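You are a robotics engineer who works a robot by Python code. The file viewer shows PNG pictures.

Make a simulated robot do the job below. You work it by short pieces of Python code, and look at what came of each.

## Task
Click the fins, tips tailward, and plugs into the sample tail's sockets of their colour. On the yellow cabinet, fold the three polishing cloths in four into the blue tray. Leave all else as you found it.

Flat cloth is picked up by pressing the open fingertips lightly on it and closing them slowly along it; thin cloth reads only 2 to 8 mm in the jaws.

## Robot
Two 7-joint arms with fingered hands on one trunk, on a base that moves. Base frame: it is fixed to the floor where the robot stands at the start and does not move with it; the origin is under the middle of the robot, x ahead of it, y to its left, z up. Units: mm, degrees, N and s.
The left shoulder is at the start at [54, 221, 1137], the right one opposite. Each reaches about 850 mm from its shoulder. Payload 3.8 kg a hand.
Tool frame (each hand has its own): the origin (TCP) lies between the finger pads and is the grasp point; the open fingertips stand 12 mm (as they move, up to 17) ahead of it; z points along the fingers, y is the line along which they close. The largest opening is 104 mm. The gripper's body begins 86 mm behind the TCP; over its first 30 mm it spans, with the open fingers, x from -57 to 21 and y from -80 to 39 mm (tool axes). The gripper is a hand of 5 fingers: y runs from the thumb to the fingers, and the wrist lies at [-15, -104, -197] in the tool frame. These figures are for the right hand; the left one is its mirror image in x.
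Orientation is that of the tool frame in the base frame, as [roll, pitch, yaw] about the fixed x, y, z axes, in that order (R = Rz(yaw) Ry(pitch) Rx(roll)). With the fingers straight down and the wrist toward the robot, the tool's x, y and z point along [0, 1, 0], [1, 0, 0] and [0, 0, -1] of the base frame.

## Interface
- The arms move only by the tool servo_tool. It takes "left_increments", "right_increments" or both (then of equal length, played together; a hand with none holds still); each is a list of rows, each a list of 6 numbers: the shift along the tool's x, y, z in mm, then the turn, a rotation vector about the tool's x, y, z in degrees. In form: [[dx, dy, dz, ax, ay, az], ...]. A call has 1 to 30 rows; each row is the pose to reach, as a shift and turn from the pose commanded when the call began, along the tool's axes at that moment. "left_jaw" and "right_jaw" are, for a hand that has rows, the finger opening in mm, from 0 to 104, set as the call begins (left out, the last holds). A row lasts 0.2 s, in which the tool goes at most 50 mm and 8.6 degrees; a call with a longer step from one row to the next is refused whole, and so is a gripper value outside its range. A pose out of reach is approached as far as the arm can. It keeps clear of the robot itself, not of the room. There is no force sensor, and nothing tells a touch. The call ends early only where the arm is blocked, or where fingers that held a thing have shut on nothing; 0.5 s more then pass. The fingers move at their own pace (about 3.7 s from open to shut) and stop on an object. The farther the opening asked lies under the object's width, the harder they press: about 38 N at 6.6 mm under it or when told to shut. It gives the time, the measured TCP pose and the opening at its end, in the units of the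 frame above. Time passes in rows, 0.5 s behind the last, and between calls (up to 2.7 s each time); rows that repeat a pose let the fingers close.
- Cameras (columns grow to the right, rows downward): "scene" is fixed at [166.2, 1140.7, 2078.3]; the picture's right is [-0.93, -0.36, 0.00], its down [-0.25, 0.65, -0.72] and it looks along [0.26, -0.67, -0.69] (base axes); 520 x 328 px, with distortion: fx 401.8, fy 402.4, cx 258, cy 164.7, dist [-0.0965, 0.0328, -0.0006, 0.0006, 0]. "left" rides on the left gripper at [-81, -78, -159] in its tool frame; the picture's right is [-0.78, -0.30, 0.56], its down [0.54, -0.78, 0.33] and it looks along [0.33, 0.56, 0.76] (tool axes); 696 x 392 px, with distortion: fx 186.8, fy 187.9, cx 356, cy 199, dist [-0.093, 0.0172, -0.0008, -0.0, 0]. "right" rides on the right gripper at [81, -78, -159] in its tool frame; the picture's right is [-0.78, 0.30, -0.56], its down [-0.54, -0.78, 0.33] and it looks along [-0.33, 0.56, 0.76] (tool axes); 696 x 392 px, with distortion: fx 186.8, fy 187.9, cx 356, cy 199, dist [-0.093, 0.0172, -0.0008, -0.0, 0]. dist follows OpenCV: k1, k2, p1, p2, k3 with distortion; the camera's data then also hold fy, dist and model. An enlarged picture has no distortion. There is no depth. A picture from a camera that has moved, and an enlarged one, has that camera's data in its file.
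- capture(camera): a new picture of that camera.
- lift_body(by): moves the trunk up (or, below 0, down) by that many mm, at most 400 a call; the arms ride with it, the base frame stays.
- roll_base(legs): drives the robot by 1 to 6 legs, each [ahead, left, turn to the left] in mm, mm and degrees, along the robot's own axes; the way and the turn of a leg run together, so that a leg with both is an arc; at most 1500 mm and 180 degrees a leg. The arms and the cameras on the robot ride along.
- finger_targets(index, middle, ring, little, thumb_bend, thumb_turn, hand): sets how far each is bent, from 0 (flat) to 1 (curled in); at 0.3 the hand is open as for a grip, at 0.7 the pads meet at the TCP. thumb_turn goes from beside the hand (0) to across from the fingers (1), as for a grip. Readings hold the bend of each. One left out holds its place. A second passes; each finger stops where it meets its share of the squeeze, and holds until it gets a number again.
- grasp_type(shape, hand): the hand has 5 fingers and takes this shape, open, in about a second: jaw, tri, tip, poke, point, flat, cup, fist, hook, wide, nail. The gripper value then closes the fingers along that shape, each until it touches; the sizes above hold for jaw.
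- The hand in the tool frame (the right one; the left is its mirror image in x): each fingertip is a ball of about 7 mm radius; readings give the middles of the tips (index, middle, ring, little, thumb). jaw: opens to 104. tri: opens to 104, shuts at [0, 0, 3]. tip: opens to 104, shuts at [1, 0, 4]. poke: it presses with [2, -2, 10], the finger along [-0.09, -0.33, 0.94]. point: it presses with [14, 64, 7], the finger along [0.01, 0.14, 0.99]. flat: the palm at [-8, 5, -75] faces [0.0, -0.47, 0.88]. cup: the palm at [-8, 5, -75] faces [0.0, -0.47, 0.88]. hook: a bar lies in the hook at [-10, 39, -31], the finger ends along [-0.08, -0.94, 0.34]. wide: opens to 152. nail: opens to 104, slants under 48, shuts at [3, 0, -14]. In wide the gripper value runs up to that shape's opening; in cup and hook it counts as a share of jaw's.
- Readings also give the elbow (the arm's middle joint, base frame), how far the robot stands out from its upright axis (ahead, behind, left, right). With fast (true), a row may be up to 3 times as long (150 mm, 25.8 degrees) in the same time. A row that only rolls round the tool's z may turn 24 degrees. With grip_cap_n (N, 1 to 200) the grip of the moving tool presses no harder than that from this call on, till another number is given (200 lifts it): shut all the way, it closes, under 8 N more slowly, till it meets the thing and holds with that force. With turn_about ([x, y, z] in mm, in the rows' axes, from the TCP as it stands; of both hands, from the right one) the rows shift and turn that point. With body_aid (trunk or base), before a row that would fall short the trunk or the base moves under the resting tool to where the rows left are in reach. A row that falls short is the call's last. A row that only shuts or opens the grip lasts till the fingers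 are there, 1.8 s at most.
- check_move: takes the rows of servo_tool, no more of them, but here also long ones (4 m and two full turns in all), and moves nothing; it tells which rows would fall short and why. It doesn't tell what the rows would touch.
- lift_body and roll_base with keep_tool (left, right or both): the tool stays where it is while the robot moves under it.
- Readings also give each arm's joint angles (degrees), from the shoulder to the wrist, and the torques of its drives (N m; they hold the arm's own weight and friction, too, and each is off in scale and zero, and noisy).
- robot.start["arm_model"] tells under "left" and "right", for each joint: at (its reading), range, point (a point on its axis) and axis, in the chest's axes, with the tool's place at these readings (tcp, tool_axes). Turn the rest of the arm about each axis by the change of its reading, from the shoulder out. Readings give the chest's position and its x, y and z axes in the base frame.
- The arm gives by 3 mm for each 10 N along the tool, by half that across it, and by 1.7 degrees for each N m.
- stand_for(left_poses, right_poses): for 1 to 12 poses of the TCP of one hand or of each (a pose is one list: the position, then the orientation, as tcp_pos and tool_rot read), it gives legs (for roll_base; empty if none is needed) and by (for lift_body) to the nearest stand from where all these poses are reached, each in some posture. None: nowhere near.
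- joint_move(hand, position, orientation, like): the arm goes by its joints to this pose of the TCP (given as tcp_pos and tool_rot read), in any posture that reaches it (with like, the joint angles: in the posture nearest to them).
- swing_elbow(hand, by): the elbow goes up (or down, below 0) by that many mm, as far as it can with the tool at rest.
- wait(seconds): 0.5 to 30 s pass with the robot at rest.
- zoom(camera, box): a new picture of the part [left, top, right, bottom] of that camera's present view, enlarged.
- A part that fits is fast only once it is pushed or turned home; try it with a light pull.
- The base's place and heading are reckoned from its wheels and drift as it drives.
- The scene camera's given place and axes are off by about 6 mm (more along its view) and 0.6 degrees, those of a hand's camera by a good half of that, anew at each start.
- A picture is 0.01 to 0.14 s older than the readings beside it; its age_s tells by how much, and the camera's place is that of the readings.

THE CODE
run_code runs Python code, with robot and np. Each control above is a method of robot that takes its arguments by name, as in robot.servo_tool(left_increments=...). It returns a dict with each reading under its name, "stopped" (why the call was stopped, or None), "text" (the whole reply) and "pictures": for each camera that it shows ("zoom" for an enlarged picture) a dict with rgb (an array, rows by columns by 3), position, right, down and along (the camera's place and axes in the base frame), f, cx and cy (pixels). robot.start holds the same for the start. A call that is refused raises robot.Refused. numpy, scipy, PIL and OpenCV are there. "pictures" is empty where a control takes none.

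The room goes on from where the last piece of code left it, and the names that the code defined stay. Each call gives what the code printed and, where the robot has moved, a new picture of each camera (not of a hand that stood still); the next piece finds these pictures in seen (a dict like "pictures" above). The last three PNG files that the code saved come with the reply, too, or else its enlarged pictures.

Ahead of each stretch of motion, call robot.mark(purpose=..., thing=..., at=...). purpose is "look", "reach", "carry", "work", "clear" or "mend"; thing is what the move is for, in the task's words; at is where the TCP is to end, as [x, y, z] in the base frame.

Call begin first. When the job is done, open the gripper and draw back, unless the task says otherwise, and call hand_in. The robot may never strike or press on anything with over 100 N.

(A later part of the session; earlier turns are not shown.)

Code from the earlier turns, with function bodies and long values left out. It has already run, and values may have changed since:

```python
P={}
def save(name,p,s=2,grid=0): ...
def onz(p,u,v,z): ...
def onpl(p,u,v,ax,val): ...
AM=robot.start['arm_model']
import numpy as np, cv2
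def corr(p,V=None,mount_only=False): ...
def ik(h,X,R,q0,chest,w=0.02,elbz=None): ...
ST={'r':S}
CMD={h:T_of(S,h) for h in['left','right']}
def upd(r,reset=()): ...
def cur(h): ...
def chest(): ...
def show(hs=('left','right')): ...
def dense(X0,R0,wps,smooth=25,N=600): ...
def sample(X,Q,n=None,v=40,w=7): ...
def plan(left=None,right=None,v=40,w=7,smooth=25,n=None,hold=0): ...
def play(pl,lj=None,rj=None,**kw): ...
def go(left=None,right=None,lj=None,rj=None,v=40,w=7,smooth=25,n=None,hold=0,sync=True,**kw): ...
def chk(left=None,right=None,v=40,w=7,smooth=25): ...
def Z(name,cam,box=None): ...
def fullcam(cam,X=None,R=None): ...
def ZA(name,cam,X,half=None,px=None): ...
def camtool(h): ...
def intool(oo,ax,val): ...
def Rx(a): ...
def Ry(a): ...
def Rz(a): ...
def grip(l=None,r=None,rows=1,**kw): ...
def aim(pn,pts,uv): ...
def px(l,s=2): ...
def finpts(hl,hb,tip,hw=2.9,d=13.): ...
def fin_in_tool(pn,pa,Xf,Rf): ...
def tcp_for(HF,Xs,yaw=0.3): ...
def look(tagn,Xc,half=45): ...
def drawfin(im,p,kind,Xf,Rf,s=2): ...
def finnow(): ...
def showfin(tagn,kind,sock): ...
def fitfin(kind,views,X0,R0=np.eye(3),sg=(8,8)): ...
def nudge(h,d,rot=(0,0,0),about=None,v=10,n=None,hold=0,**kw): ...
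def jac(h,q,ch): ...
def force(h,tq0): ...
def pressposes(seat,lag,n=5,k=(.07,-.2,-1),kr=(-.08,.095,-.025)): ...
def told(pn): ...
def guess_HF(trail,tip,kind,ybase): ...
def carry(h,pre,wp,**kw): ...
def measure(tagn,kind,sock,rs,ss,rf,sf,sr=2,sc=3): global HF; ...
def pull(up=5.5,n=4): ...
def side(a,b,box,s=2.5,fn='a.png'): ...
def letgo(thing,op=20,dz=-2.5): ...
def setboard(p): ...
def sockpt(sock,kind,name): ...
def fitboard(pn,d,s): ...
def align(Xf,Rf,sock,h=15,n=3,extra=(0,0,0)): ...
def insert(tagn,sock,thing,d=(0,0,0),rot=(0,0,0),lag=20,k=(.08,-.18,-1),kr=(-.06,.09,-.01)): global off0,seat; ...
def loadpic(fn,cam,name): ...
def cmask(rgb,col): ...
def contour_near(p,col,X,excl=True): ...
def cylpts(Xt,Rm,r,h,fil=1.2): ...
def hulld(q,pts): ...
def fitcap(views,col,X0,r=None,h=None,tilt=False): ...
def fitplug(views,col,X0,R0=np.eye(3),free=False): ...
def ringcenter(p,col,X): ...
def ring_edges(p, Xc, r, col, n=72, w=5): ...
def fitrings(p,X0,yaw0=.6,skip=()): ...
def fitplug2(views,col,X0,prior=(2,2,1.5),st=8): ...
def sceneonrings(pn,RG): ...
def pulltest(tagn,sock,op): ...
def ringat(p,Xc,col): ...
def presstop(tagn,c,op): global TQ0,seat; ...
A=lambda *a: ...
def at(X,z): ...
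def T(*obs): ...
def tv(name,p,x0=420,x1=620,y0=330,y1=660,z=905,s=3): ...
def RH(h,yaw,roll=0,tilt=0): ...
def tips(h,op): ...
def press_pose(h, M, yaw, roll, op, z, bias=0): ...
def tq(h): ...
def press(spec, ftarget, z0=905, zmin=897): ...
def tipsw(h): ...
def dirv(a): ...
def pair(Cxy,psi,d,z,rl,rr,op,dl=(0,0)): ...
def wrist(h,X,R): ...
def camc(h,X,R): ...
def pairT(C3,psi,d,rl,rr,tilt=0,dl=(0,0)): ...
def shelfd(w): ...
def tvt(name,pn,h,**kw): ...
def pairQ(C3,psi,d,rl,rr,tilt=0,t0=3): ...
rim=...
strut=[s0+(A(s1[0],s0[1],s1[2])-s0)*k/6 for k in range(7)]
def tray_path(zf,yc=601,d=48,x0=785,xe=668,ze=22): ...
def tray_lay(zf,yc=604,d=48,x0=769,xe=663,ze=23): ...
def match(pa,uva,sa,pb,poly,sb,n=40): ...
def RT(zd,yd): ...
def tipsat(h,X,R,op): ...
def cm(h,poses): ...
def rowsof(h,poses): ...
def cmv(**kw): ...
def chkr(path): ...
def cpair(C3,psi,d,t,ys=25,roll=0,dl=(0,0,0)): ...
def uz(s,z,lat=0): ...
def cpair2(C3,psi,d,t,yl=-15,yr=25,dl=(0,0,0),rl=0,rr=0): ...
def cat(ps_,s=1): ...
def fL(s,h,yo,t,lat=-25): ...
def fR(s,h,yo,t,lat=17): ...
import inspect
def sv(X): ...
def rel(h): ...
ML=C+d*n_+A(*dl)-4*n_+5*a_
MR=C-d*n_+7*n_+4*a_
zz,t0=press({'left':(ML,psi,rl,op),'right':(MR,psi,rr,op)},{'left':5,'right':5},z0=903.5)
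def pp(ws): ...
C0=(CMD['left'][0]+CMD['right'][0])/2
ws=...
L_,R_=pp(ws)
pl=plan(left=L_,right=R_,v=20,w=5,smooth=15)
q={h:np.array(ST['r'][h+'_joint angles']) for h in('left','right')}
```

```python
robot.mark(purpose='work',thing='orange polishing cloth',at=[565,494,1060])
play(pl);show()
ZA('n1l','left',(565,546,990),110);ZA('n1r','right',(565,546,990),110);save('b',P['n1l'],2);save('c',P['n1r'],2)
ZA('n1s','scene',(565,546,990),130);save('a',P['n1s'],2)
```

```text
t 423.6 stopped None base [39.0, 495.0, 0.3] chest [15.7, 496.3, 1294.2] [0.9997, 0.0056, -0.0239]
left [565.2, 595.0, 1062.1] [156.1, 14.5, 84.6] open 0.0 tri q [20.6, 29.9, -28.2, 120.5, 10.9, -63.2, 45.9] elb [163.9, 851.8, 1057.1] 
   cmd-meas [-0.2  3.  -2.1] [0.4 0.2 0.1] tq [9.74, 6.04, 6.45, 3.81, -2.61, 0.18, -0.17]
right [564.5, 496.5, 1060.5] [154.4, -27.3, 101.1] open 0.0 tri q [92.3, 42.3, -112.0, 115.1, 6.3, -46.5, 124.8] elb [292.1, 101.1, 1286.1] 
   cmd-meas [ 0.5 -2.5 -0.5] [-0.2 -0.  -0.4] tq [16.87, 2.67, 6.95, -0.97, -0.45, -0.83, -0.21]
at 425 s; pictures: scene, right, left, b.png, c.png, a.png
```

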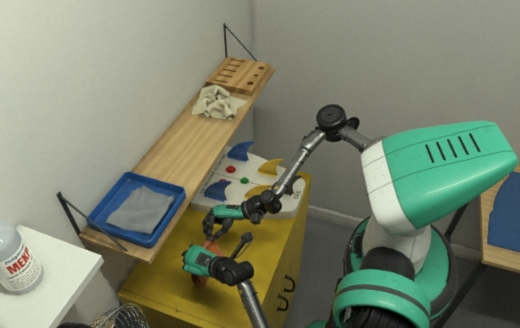

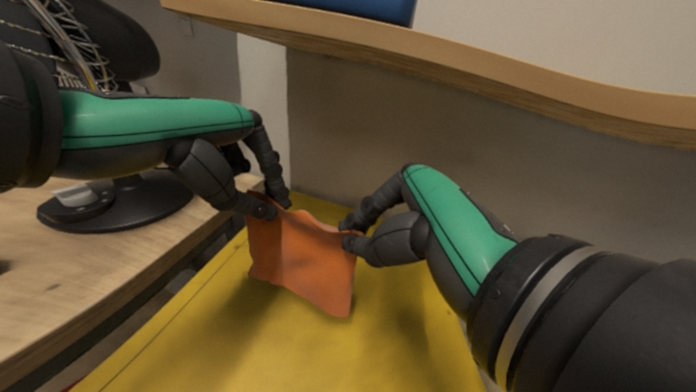

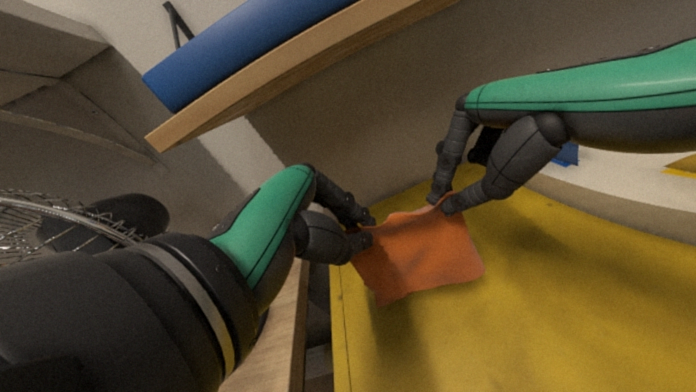

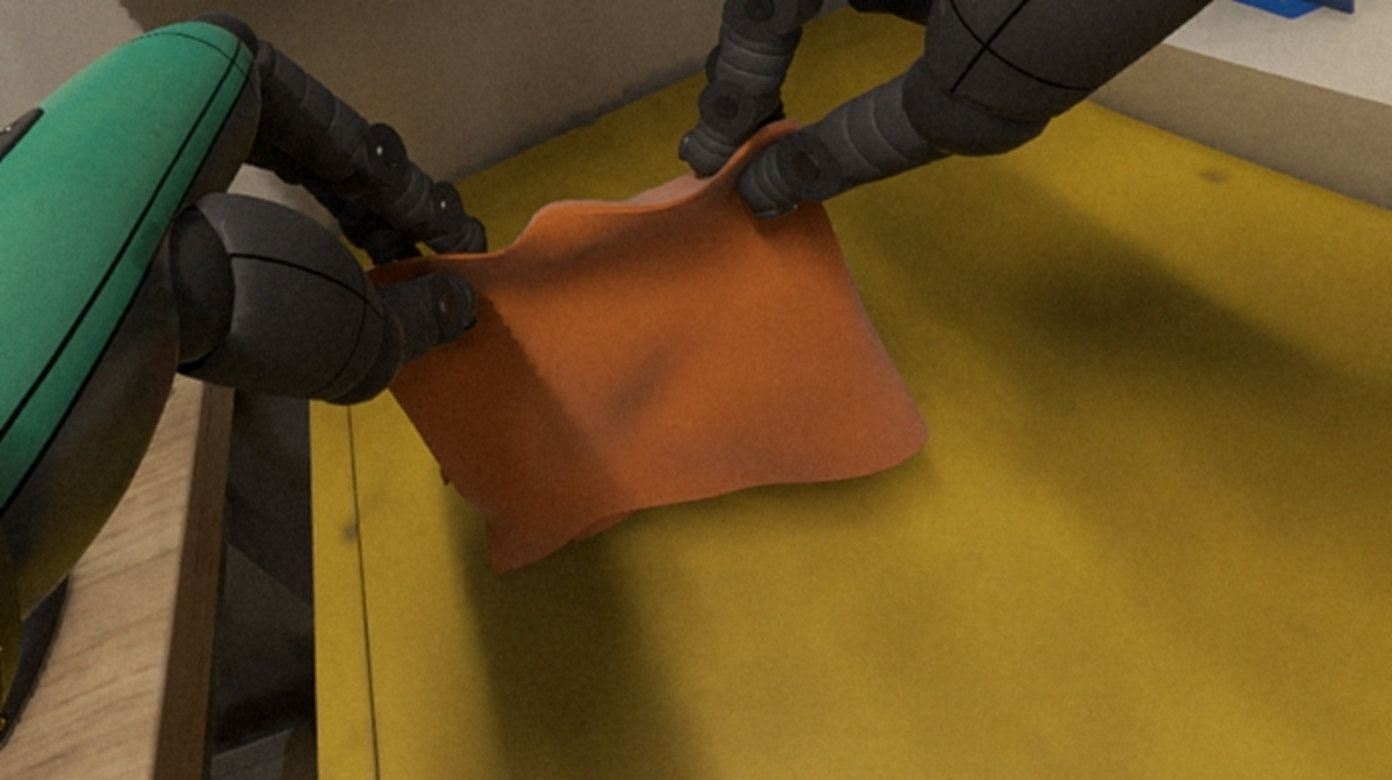

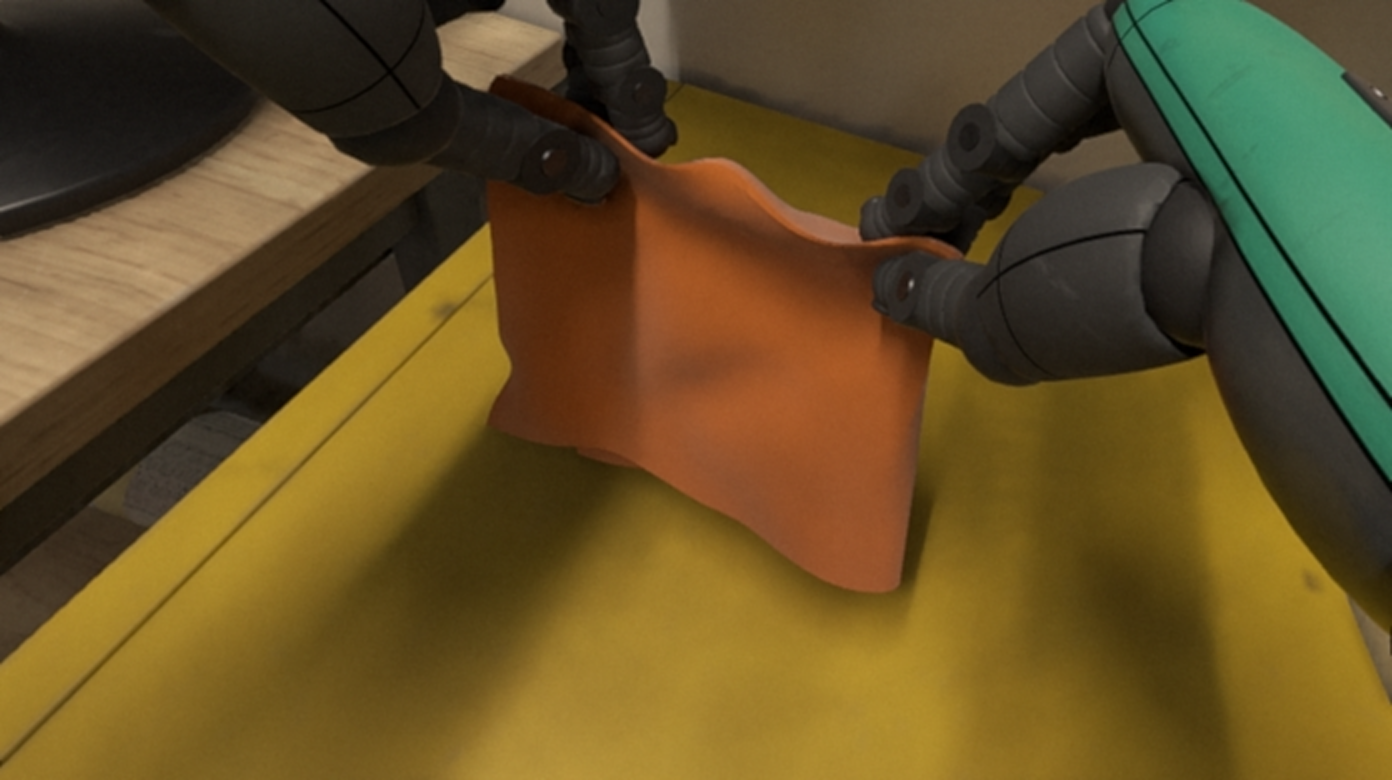

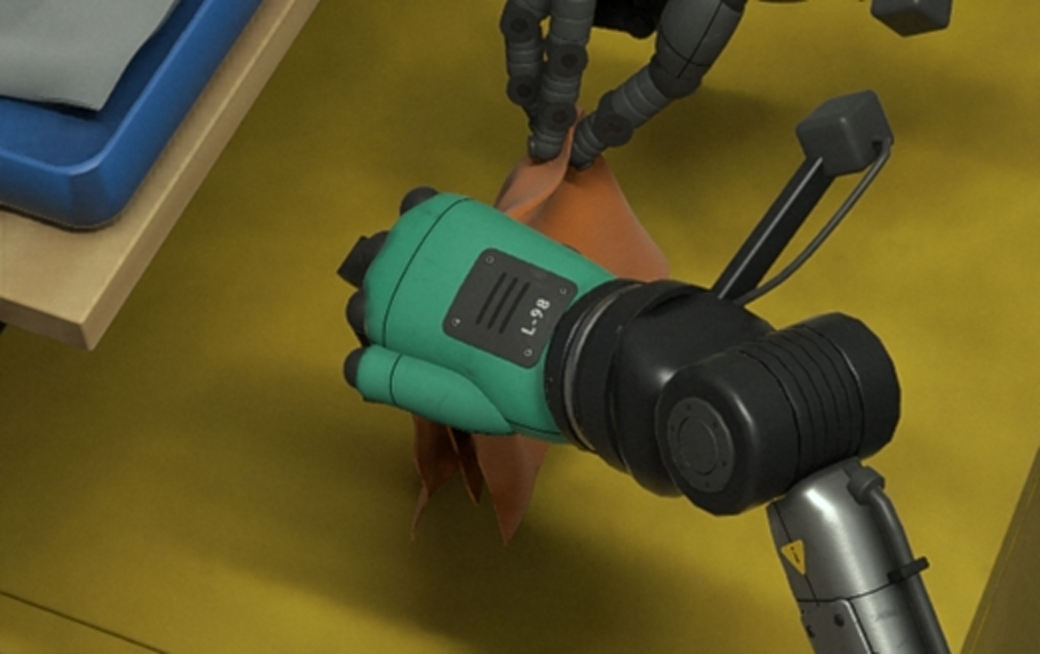

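```python
pl_,pr_,ps_=told('n1l'),told('n1r'),corr('n1s')
print('near-left',T((pl_,(497,573),2),(pr_,(488,425),2),(ps_,(508,545),2)))
print('near-left lower',T((pl_,(574,543),2),(pr_,(578,453),2),(ps_,(478,503),2)))
print('far-left',T((pl_,(447,485),2),(ps_,(415,542),2)))
print('near-right',T((pl_,(922,450),2),(pr_,(893,588),2),(ps_,(670,277),2)))
zf=903;yc=546;dd=49
ws=[pairQ((560,yc,1042),0,dd,14.5,29.5,24),pairQ((540,yc,1018),0,dd,14,30,26),pairQ((503,yc,983),0,dd,14,30,24),pairQ((455,yc,943),0,dd,14,30,17),pairQ((432,yc,926),0,dd,14,30,12)]
L_,R_=pp(ws);pl=plan(left=L_,right=R_,v=18,w=5,smooth=15)
print(len(pl['left']),cmv(left=pl['left'],right=pl['right']))
```

```text
near-left (array([542. , 620.9, 948.5]), [2.6, 2.1, 1.5])
near-left lower (array([561. , 598.1, 921.1]), [5.6, 5.5, 11.0])
far-left (array([576.5, 633.7, 952.7]), [1.1, 1.1])
near-right (array([536.7, 478.3, 939.2]), [4.4, 3.3, 2.3])
13 every row is in reach
left fingertips at the last pose, as now bent (base frame): [[437.0, 583.0, 926.0], [441.0, 602.0, 924.0], [413.0, 634.0, 982.0], [411.0, 647.0, 983.0], [425.0, 593.0, 922.0]]
right fingertips at the last pose, as now bent (base frame): [[433.0, 508.0, 928.0], [441.0, 492.0, 920.0], [416.0, 442.0, 968.0], [414.0, 430.0, 965.0], [423.0, 500.0, 921.0]]
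at 425 s; pictures: scene
```

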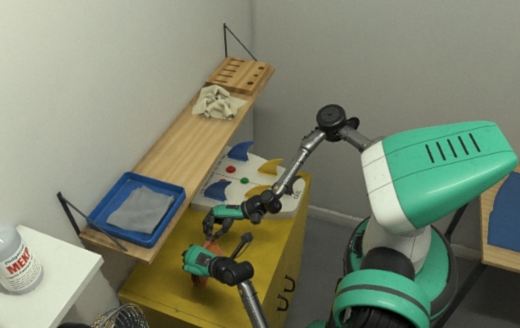

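```python
ws=[pairQ((580,yc,1045),0,dd,14.5,29.5,24),pairQ((580,yc,1024),0,dd,14,30,26),pairQ((533,yc,987),0,dd,14,30,24),pairQ((470,yc,946),0,dd,14,30,17),pairQ((432,yc,927),0,dd,14,30,12)]
L_,R_=pp(ws);pl=plan(left=L_,right=R_,v=18,w=5,smooth=15)
print(len(pl['left']),cmv(left=pl['left'],right=pl['right'])[:30])
robot.mark(purpose='work',thing='orange polishing cloth',at=[432,497,927])
play(pl);show()
ZA('n2l','left',(490,546,910),100);ZA('n2r','right',(490,546,910),100);save('b',P['n2l'],2);save('c',P['n2r'],2)
ZA('n2s','scene',(490,546,930),110);save('a',P['n2s'],2)
```

```text
14 every row is in reach
left fin
t 427.8 stopped None base [39.0, 495.0, 0.3] chest [15.0, 496.2, 1295.4] [0.9997, 0.0056, -0.0232]
left [432.8, 593.5, 928.3] [164.3, 13.6, 87.1] open 0.0 tri q [-8.2, 34.6, -30.2, 129.8, -5.9, -55.4, 54.3] elb [37.0, 871.0, 1045.0] 
   cmd-meas [-0.8  1.5 -1.3] [-0.1  0.3 -0.1] tq [5.26, 5.21, 4.46, 5.44, -1.39, 0.17, -0.14]
right [431.1, 496.7, 926.8] [163.3, -29.2, 96.5] open 0.0 tri q [72.3, 43.4, -117.6, 123.2, -13.7, -57.6, 134.8] elb [271.1, 94.8, 1207.1] 
   cmd-meas [0.9 0.3 0.2] [ 0.1 -0.1  0.3] tq [14.2, 1.79, 5.43, 2.61, -0.29, -0.4, -0.17]
at 428 s; pictures: scene, right, left, b.png, c.png, a.png
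```

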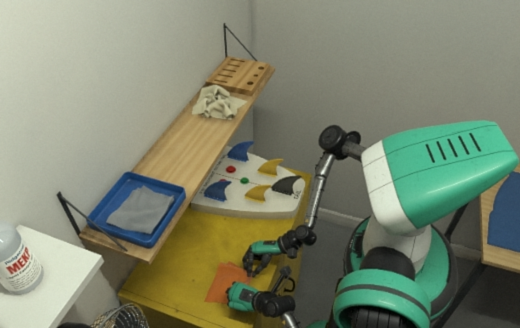

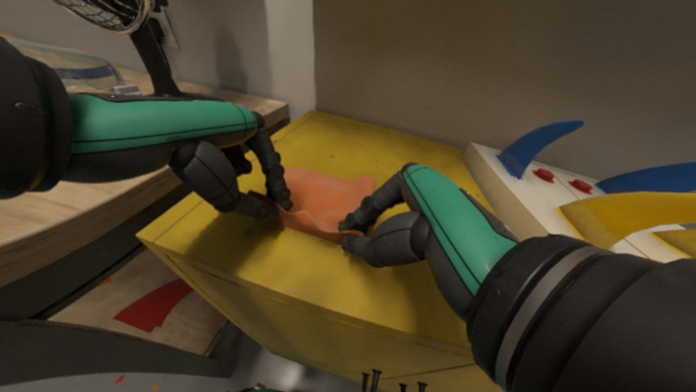

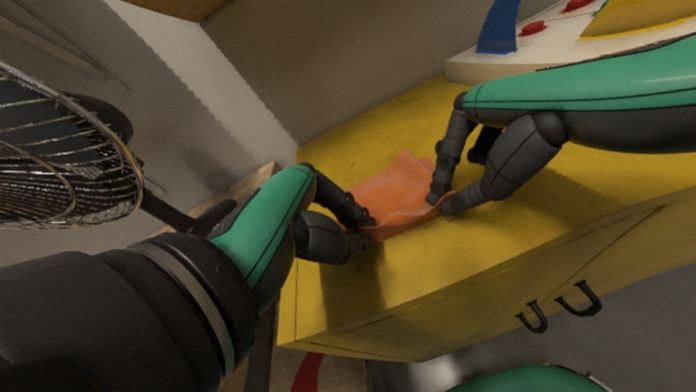

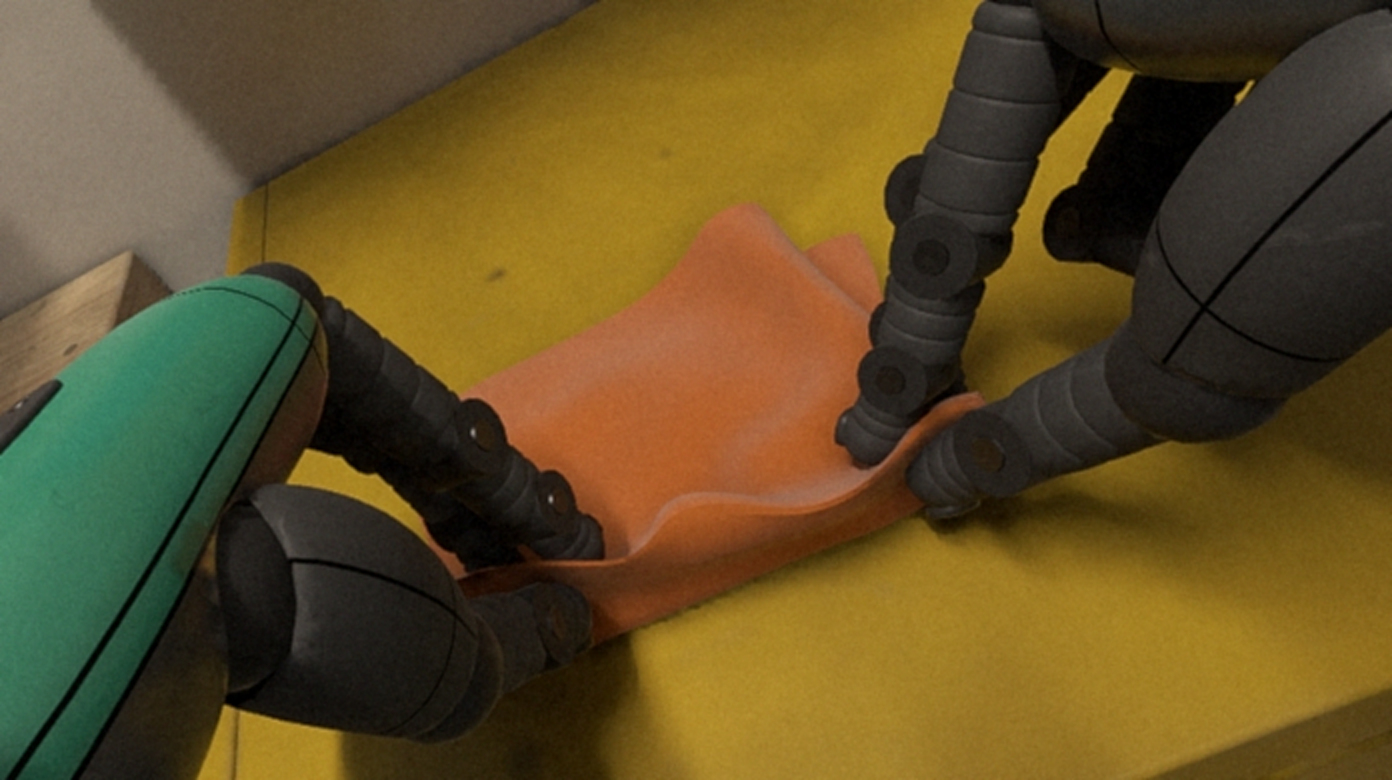

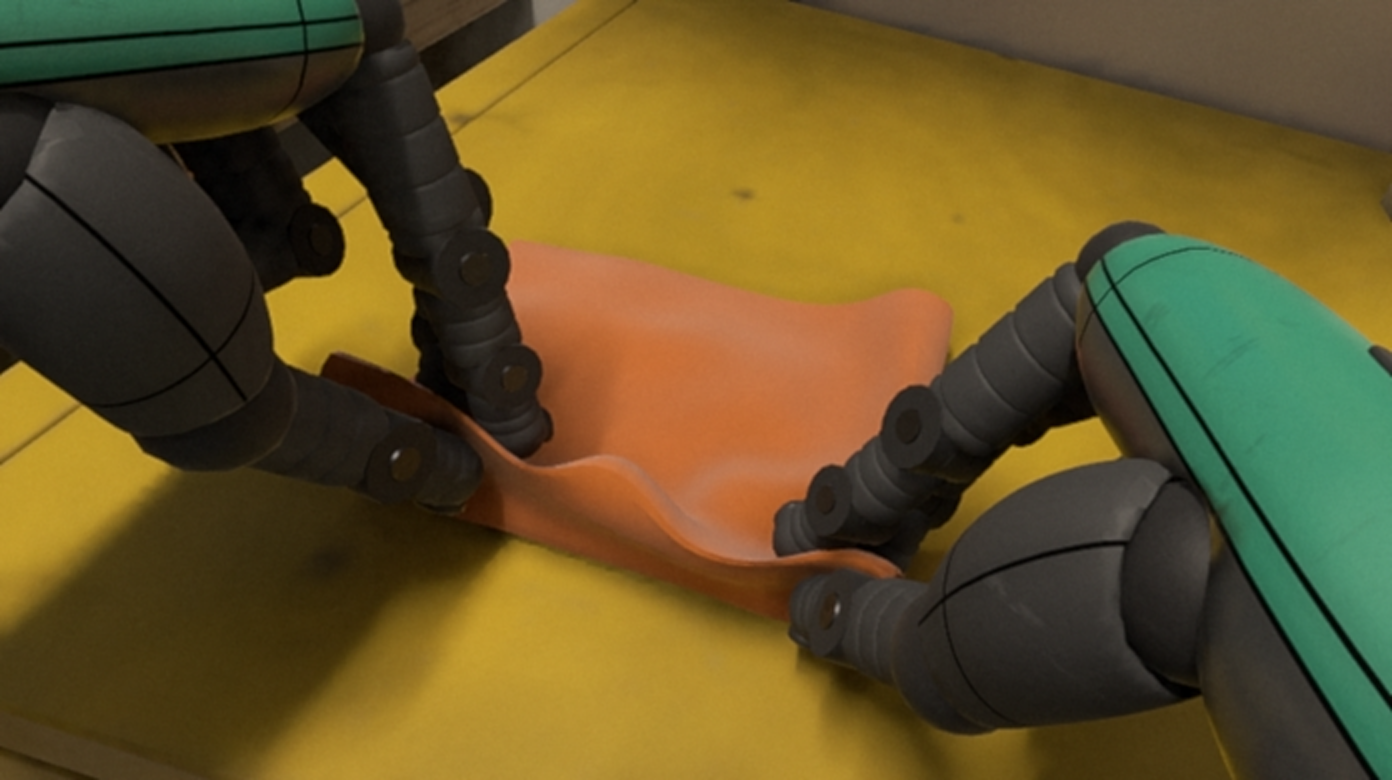

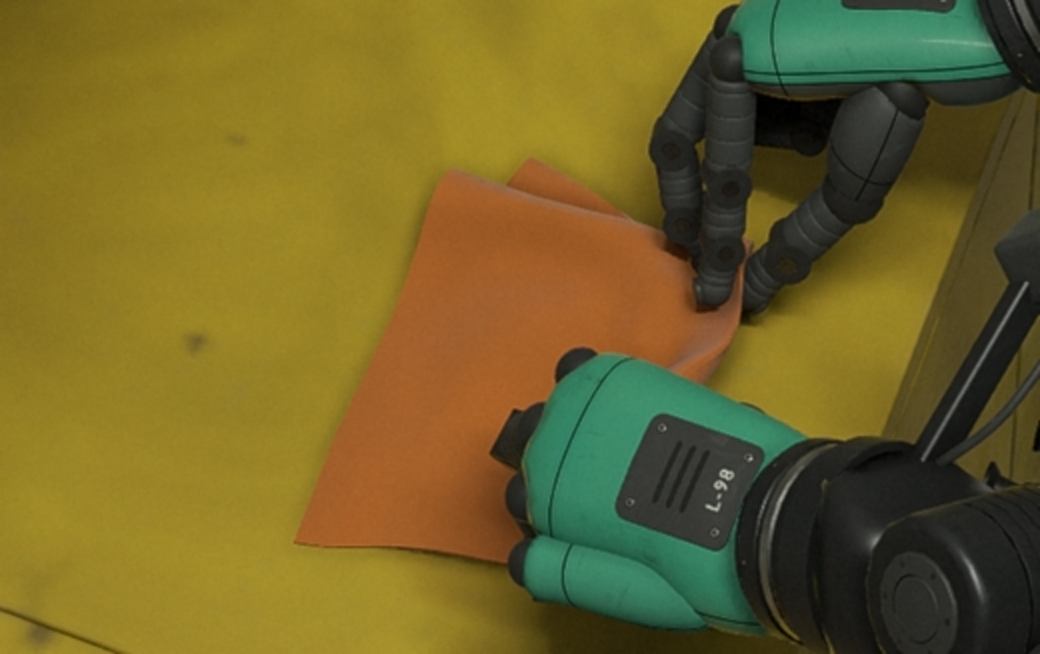

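```python
pl_,pr_,ps_=told('n2l'),told('n2r'),corr('n2s')
print('top fold corner',T((pl_,(752,207),2),(pr_,(935,296),2),(ps_,(449,170),2)))
print('bottom fold corner',T((pl_,(855,235),2),(ps_,(532,160),2)),onz(ps_,*px((532,160),2),907))
print('top free corner',onz(ps_,*px((295,542),2),908))
print('ridge ends',T((pl_,(980,397),2),(pr_,(900,573),2)),onpl.__name__)
tv('a.png',ps_,380,600,440,680,908,4)
```

```text
top fold corner (array([541.6, 496.3, 921.7]), [2.8, 1.5, 2.5])
bottom fold corner (array([519., 475., 910.]), [1.9, 1.9]) [520.4 471.1 907. ]
top free corner [537.3 636.8 908. ]
ridge ends (array([441. , 486.1, 915.7]), [0.7, 0.7]) onpl
at 428 s; pictures: a.png
```

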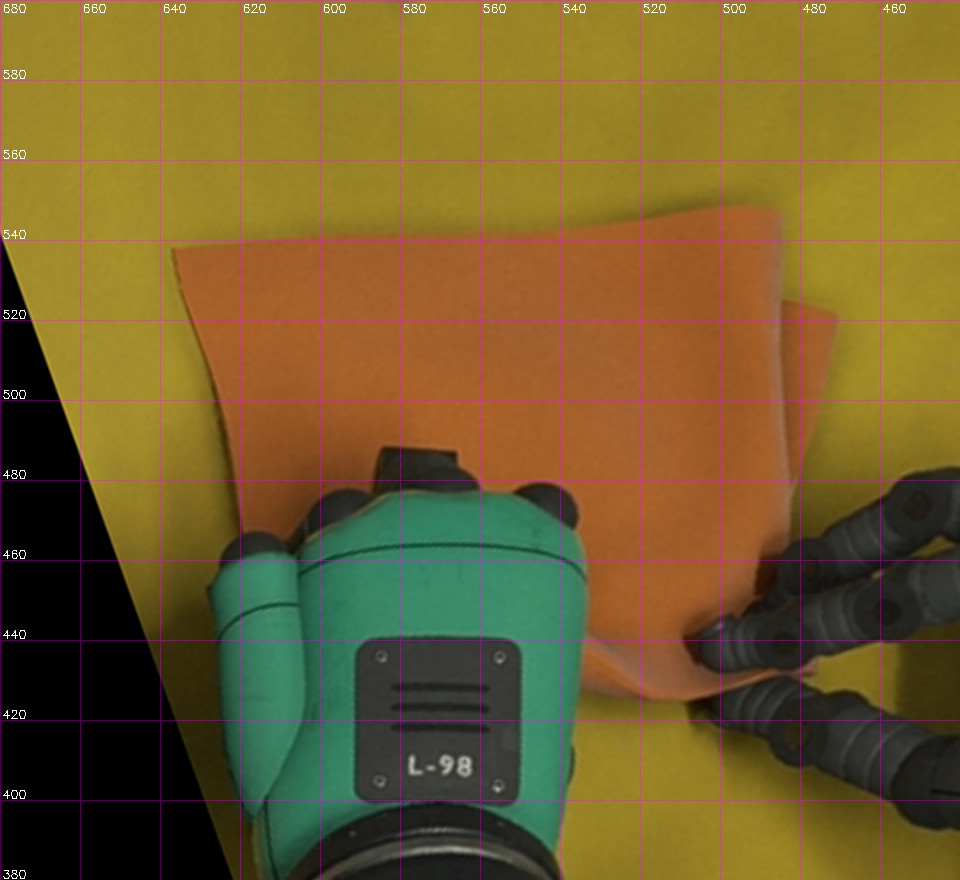

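```python
robot.mark(purpose='carry',thing='orange polishing cloth',at=[672,540,1268])
upd(robot.lift_body(by=85),['left','right']);show()
yc=589;zf=1245
ws=[pairQ((470,552,1080),0,dd,14,30,16),pairQ((505,570,1230),0,dd,14,30,20),pairQ((530,583,1385),0,dd,14,30,22),pairQ((620,yc,1415),0,dd,14,30,24),pairQ((745,yc,1408),0,dd,14,30,27),pairQ((775,yc,1393),0,dd,14,30,27)]
L_,R_=pp(ws);pl=plan(left=L_,right=R_,v=32,w=5,smooth=25)
print(len(pl['left']),cmv(left=pl['left'],right=pl['right'])[:300])
q={h:np.array(ST['r'][h+'_joint angles']) for h in('left','right')}
for (Xl,Rl),(Xr,Rr) in zip(pl['left'],pl['right']):
    q['right'],e,_=ik('right',Xr,Rr,q['right'],chest());q['left'],e2,pts=ik('left',Xl,Rl,q['left'],chest())
    print(Xr.round(),q['right'].round(),round(e,1),q['left'].round(),round(e2,1),pts[3].round())
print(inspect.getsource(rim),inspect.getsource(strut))
```

```text
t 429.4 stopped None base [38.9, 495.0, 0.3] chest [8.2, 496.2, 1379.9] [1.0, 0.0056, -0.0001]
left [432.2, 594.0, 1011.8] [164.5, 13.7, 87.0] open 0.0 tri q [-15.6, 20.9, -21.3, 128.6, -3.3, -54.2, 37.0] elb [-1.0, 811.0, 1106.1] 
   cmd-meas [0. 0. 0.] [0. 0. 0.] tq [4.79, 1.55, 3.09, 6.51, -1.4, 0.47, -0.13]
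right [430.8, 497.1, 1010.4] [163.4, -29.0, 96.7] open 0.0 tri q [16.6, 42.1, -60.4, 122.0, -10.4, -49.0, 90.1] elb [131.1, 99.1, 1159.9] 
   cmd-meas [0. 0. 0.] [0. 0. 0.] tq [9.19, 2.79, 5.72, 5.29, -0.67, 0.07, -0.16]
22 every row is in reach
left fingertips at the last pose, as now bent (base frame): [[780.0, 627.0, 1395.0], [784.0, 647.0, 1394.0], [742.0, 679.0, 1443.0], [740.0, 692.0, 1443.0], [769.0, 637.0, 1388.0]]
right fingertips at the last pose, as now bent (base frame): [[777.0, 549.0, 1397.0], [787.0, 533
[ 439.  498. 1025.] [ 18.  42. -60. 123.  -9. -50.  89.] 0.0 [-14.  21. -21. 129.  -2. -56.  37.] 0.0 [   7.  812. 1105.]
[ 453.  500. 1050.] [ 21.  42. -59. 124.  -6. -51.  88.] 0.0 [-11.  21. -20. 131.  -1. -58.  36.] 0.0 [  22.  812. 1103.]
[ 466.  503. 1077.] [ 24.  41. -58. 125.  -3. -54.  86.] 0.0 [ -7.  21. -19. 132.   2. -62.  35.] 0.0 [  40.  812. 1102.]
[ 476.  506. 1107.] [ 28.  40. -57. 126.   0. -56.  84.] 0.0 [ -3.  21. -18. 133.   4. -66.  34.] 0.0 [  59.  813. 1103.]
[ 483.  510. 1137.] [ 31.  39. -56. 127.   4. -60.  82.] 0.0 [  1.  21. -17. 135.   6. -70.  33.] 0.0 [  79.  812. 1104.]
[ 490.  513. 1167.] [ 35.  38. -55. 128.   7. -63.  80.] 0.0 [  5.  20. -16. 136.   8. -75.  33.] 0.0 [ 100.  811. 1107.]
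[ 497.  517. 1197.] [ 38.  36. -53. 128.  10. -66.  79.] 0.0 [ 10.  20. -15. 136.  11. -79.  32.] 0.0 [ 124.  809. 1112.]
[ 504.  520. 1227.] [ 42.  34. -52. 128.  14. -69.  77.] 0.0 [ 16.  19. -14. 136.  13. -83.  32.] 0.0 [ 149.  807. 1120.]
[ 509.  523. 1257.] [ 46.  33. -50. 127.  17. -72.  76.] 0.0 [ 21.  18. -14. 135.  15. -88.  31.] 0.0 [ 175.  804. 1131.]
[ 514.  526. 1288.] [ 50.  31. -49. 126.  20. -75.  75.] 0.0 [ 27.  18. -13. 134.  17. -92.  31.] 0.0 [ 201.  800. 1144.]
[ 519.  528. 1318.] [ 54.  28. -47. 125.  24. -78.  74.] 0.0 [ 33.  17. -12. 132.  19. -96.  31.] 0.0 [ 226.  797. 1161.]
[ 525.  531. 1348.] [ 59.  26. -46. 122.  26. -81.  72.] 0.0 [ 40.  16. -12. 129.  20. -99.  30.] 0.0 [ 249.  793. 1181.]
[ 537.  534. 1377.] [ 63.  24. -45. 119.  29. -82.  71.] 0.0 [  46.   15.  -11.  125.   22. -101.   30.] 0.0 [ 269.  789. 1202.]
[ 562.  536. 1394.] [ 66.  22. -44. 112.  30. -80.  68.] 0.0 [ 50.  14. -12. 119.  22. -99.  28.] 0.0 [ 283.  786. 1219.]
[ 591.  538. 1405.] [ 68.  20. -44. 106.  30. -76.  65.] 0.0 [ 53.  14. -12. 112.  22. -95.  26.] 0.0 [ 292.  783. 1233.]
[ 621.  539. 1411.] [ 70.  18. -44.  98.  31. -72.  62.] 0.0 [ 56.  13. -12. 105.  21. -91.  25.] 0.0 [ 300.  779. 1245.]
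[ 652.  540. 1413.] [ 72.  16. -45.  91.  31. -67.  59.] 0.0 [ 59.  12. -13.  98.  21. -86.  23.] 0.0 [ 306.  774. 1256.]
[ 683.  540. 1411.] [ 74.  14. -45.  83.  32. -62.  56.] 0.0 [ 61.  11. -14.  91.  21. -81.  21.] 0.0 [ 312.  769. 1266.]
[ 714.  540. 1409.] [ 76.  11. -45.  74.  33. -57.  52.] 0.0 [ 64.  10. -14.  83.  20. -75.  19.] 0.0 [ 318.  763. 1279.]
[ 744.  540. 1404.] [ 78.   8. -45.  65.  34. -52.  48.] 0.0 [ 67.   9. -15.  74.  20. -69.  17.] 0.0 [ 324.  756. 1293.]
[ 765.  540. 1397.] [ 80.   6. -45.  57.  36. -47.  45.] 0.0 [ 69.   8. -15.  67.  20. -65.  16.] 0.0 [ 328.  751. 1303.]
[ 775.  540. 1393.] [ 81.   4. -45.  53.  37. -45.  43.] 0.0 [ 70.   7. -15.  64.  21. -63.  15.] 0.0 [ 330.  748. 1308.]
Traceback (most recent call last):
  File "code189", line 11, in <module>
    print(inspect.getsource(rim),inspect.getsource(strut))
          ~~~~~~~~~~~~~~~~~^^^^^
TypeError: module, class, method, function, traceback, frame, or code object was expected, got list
at 430 s; pictures: scene, right, left
```

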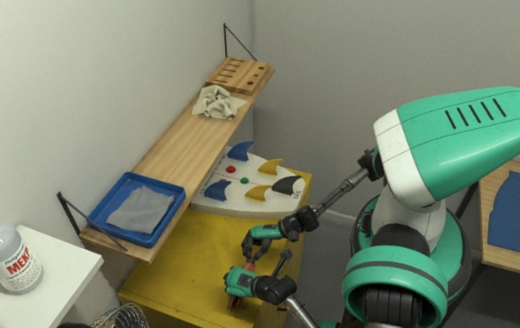

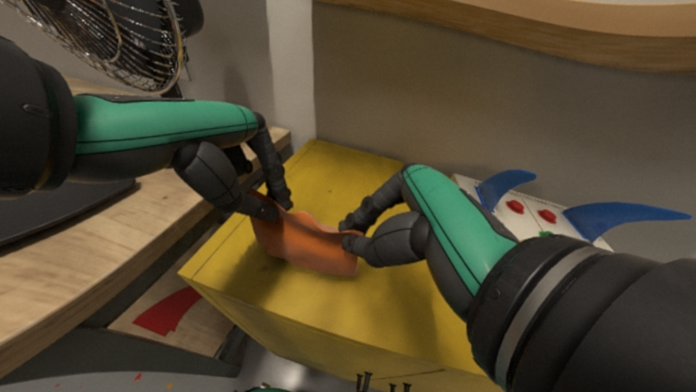

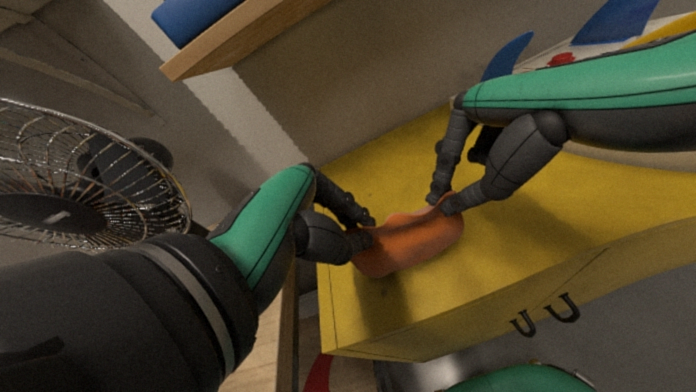

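```python
play(pl);show()
ZA('n3l','left',(775,589,1310),110);ZA('n3r','right',(775,589,1310),110);save('b',P['n3l'],2);save('c',P['n3r'],2)
ZA('n3s','scene',(740,589,1300),130);save('a',P['n3s'],2)
```

```text
t 434.6 stopped None base [39.0, 495.0, 0.3] chest [9.2, 496.1, 1379.9] [1.0, 0.0056, -0.0007]
left [775.4, 636.9, 1394.2] [149.4, 12.7, 83.6] open 0.0 tri q [72.1, 12.4, -23.5, 64.0, 26.7, -61.1, 20.2] elb [329.1, 769.9, 1316.8] 
   cmd-meas [-0.4  1.1 -1.2] [ 0.2 -0.1 -0. ] tq [17.85, 3.96, 3.98, 4.7, -1.12, 0.87, -0.04]
right [776.5, 537.8, 1393.4] [146.9, -26.9, 104.5] open 0.0 tri q [80.5, 4.3, -44.5, 52.2, 36.8, -45.6, 42.2] elb [342.0, 275.9, 1353.0] 
   cmd-meas [-1.5  2.2 -0.4] [-0.3 -0.4  0. ] tq [24.36, 1.47, 4.89, 4.32, -0.42, 0.88, -0.03]
at 435 s; pictures: scene, right, left, b.png, c.png, a.png
```

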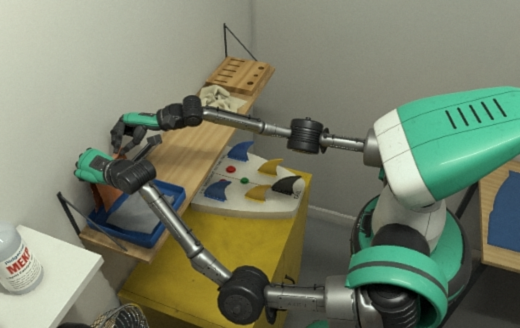

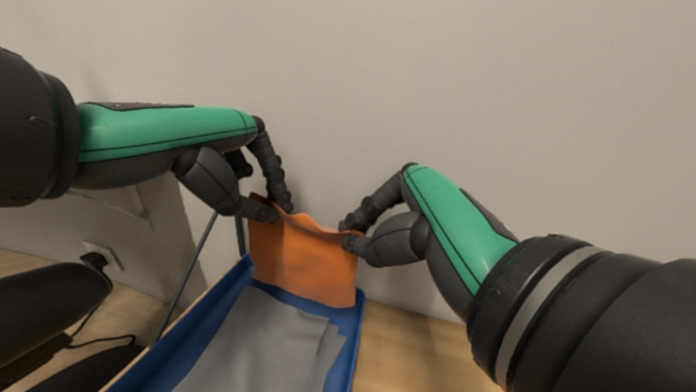

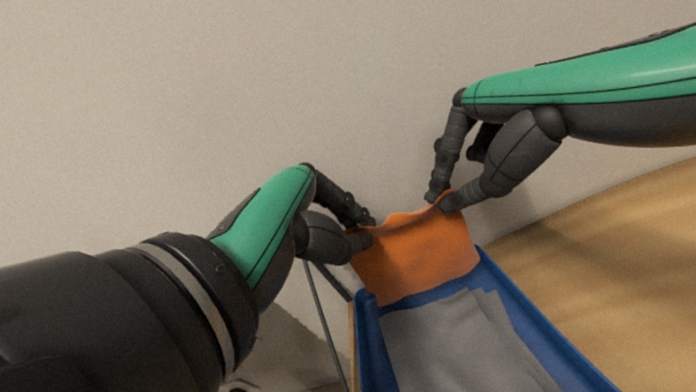

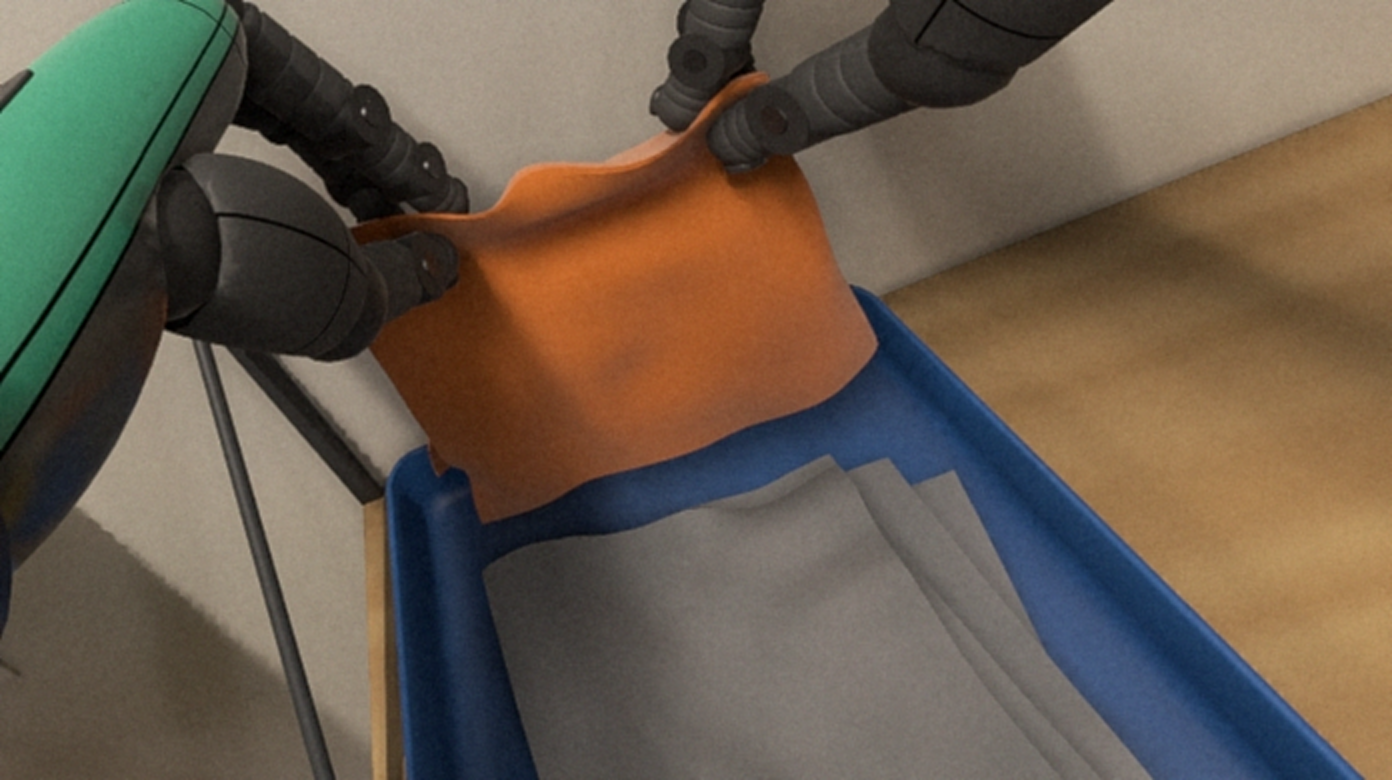

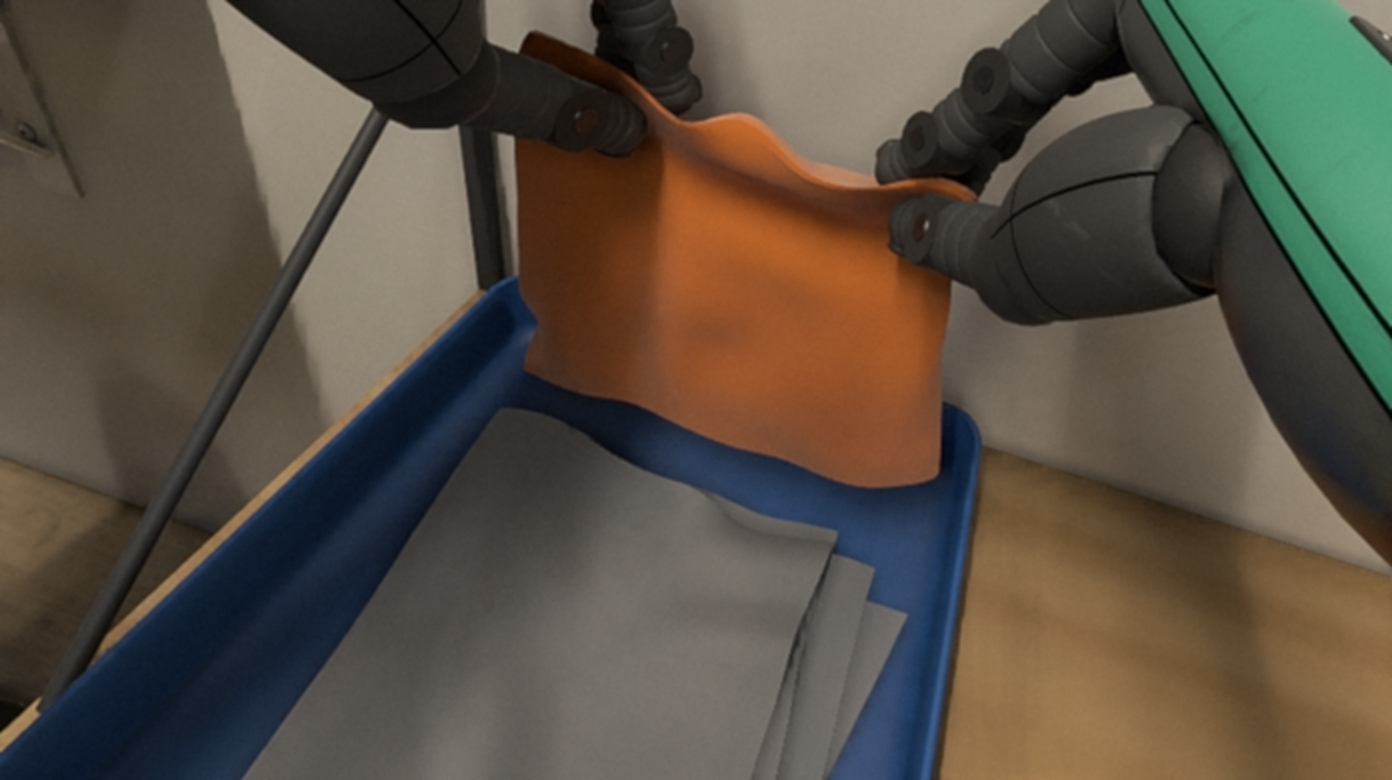

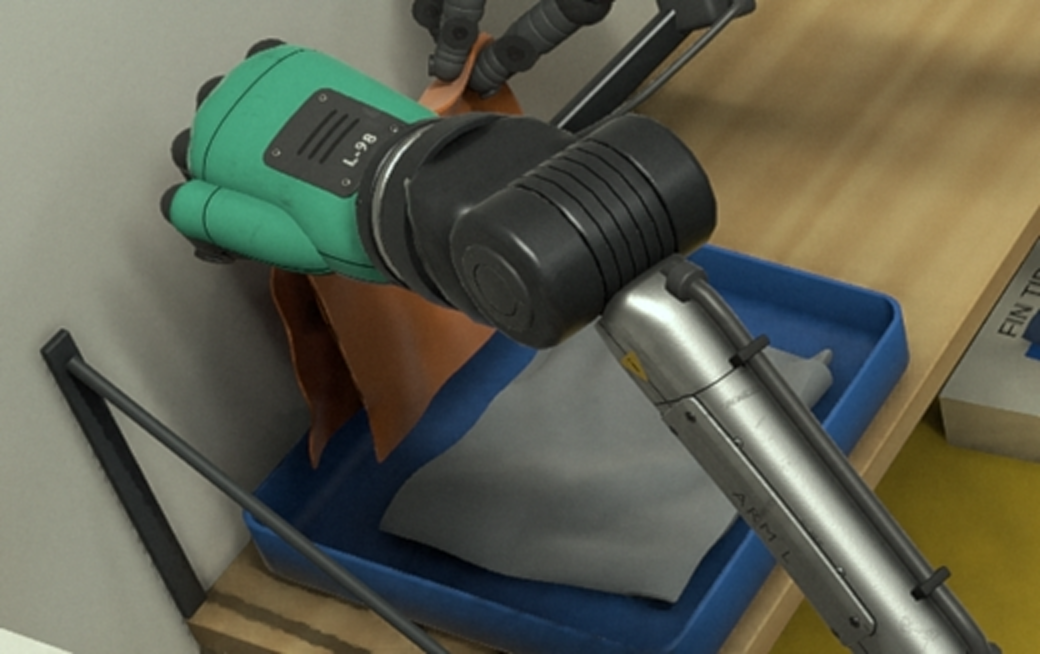

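```python
pl_,pr_,ps_=told('n3l'),told('n3r'),corr('n3s')
print('near-left',T((pl_,(482,522),2),(pr_,(524,372),2),(ps_,(381,462),2)))
print('far-left',T((pl_,(440,475),2),(ps_,(315,466),2)))
print('near-right',T((pl_,(876,348),2),(pr_,(938,475),2)))
print('grey far-left',T((pl_,(484,572),2),(pr_,(500,409),2),(ps_,(380,528),2)))
print('grey far-right',T((pl_,(830,455),2),(pr_,(837,532),2)),T((pl_,(955,470),2),(pr_,(908,614),2)))
print('rim corners',T((pl_,(865,287),2),(pr_,(968,410),2)),T((pl_,(398,460),2),(pr_,(495,282),2),(ps_,(245,505),2)))
print(rim[:3],len(rim))
```

```text
near-left (array([ 766.9,  661.2, 1280.4]), [5.0, 4.3, 2.1])
far-left (array([ 783.5,  676. , 1289.5]), [1.8, 1.8])
near-right (array([ 803. ,  510.7, 1239.5]), [1.4, 1.4])
grey far-left (array([ 767.9,  673.1, 1252.5]), [4.6, 3.7, 1.8])
grey far-right (array([ 788.6,  542.8, 1208.7]), [0.8, 0.8]) (array([ 771.3,  508.3, 1204.8]), [0.8, 0.8])
rim corners (array([ 809.7,  507. , 1268.5]), [3.5, 3.5]) (array([ 803.3,  695.9, 1277.3]), [0.8, 4.7, 4.7])
[array([ 620.,  510., 1266.]), array([ 620.,  600., 1266.]), array([ 620.,  685., 1266.])] 12
at 435 s; pictures: none, as the robot has not moved
```

```python
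ws=[pairQ((778,yc,1382),0,dd,14,30,27),pairQ((777,yc,1363),0,dd,14,30,26),pairQ((738,yc,1326),0,dd,14,30,21),pairQ((696,yc,1289),0,dd,14,30,14),pairQ((671,yc,1270),0,dd,14,30,8)]
L_,R_=pp(ws);pl=plan(left=L_,right=R_,v=14,w=4,smooth=12)
print(len(pl['left']),cmv(left=pl['left'],right=pl['right']))
robot.mark(purpose='carry',thing='orange polishing cloth',at=[671,540,1270])
play(pl);show()
ZA('n4l','left',(715,589,1250),100);ZA('n4r','right',(715,589,1250),100);save('b',P['n4l'],2);save('c',P['n4r'],2)
ZA('n4s','scene',(715,589,1270),120);save('a',P['n4s'],2)
```

```text
14 every row is in reach
left fingertips at the last pose, as now bent (base frame): [[676.0, 627.0, 1270.0], [679.0, 647.0, 1268.0], [656.0, 679.0, 1328.0], [653.0, 691.0, 1329.0], [663.0, 637.0, 1267.0]]
right fingertips at the last pose, as now bent (base frame): [[674.0, 550.0, 1274.0], [681.0, 533.0, 1265.0], [659.0, 484.0, 1314.0], [657.0, 472.0, 1311.0], [664.0, 541.0, 1266.0]]
t 438.7 stopped None base [39.0, 495.0, 0.3] chest [9.0, 496.0, 1380.0] [1.0, 0.0056, -0.0005]
left [671.9, 637.4, 1270.2] [168.7, 14.0, 87.8] open 0.0 tri q [54.1, 18.9, -22.6, 87.7, 30.0, -81.7, 28.3] elb [290.0, 802.8, 1238.1] 
   cmd-meas [-0.9  0.6 -0.2] [0.1 0.1 0.2] tq [16.51, 3.4, 5.04, 3.62, -1.17, 0.54, -0.15]
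right [671.9, 538.3, 1270.5] [168.0, -29.9, 94.4] open 0.0 tri q [64.1, 14.3, -46.2, 80.7, 37.1, -65.3, 56.7] elb [318.1, 225.1, 1273.1] 
   cmd-meas [-0.9  1.7 -0.5] [-0.2 -0.2  0.1] tq [22.95, 0.83, 6.77, 3.41, -0.63, 0.48, -0.06]
at 439 s; pictures: scene, right, left, b.png, c.png, a.png
```

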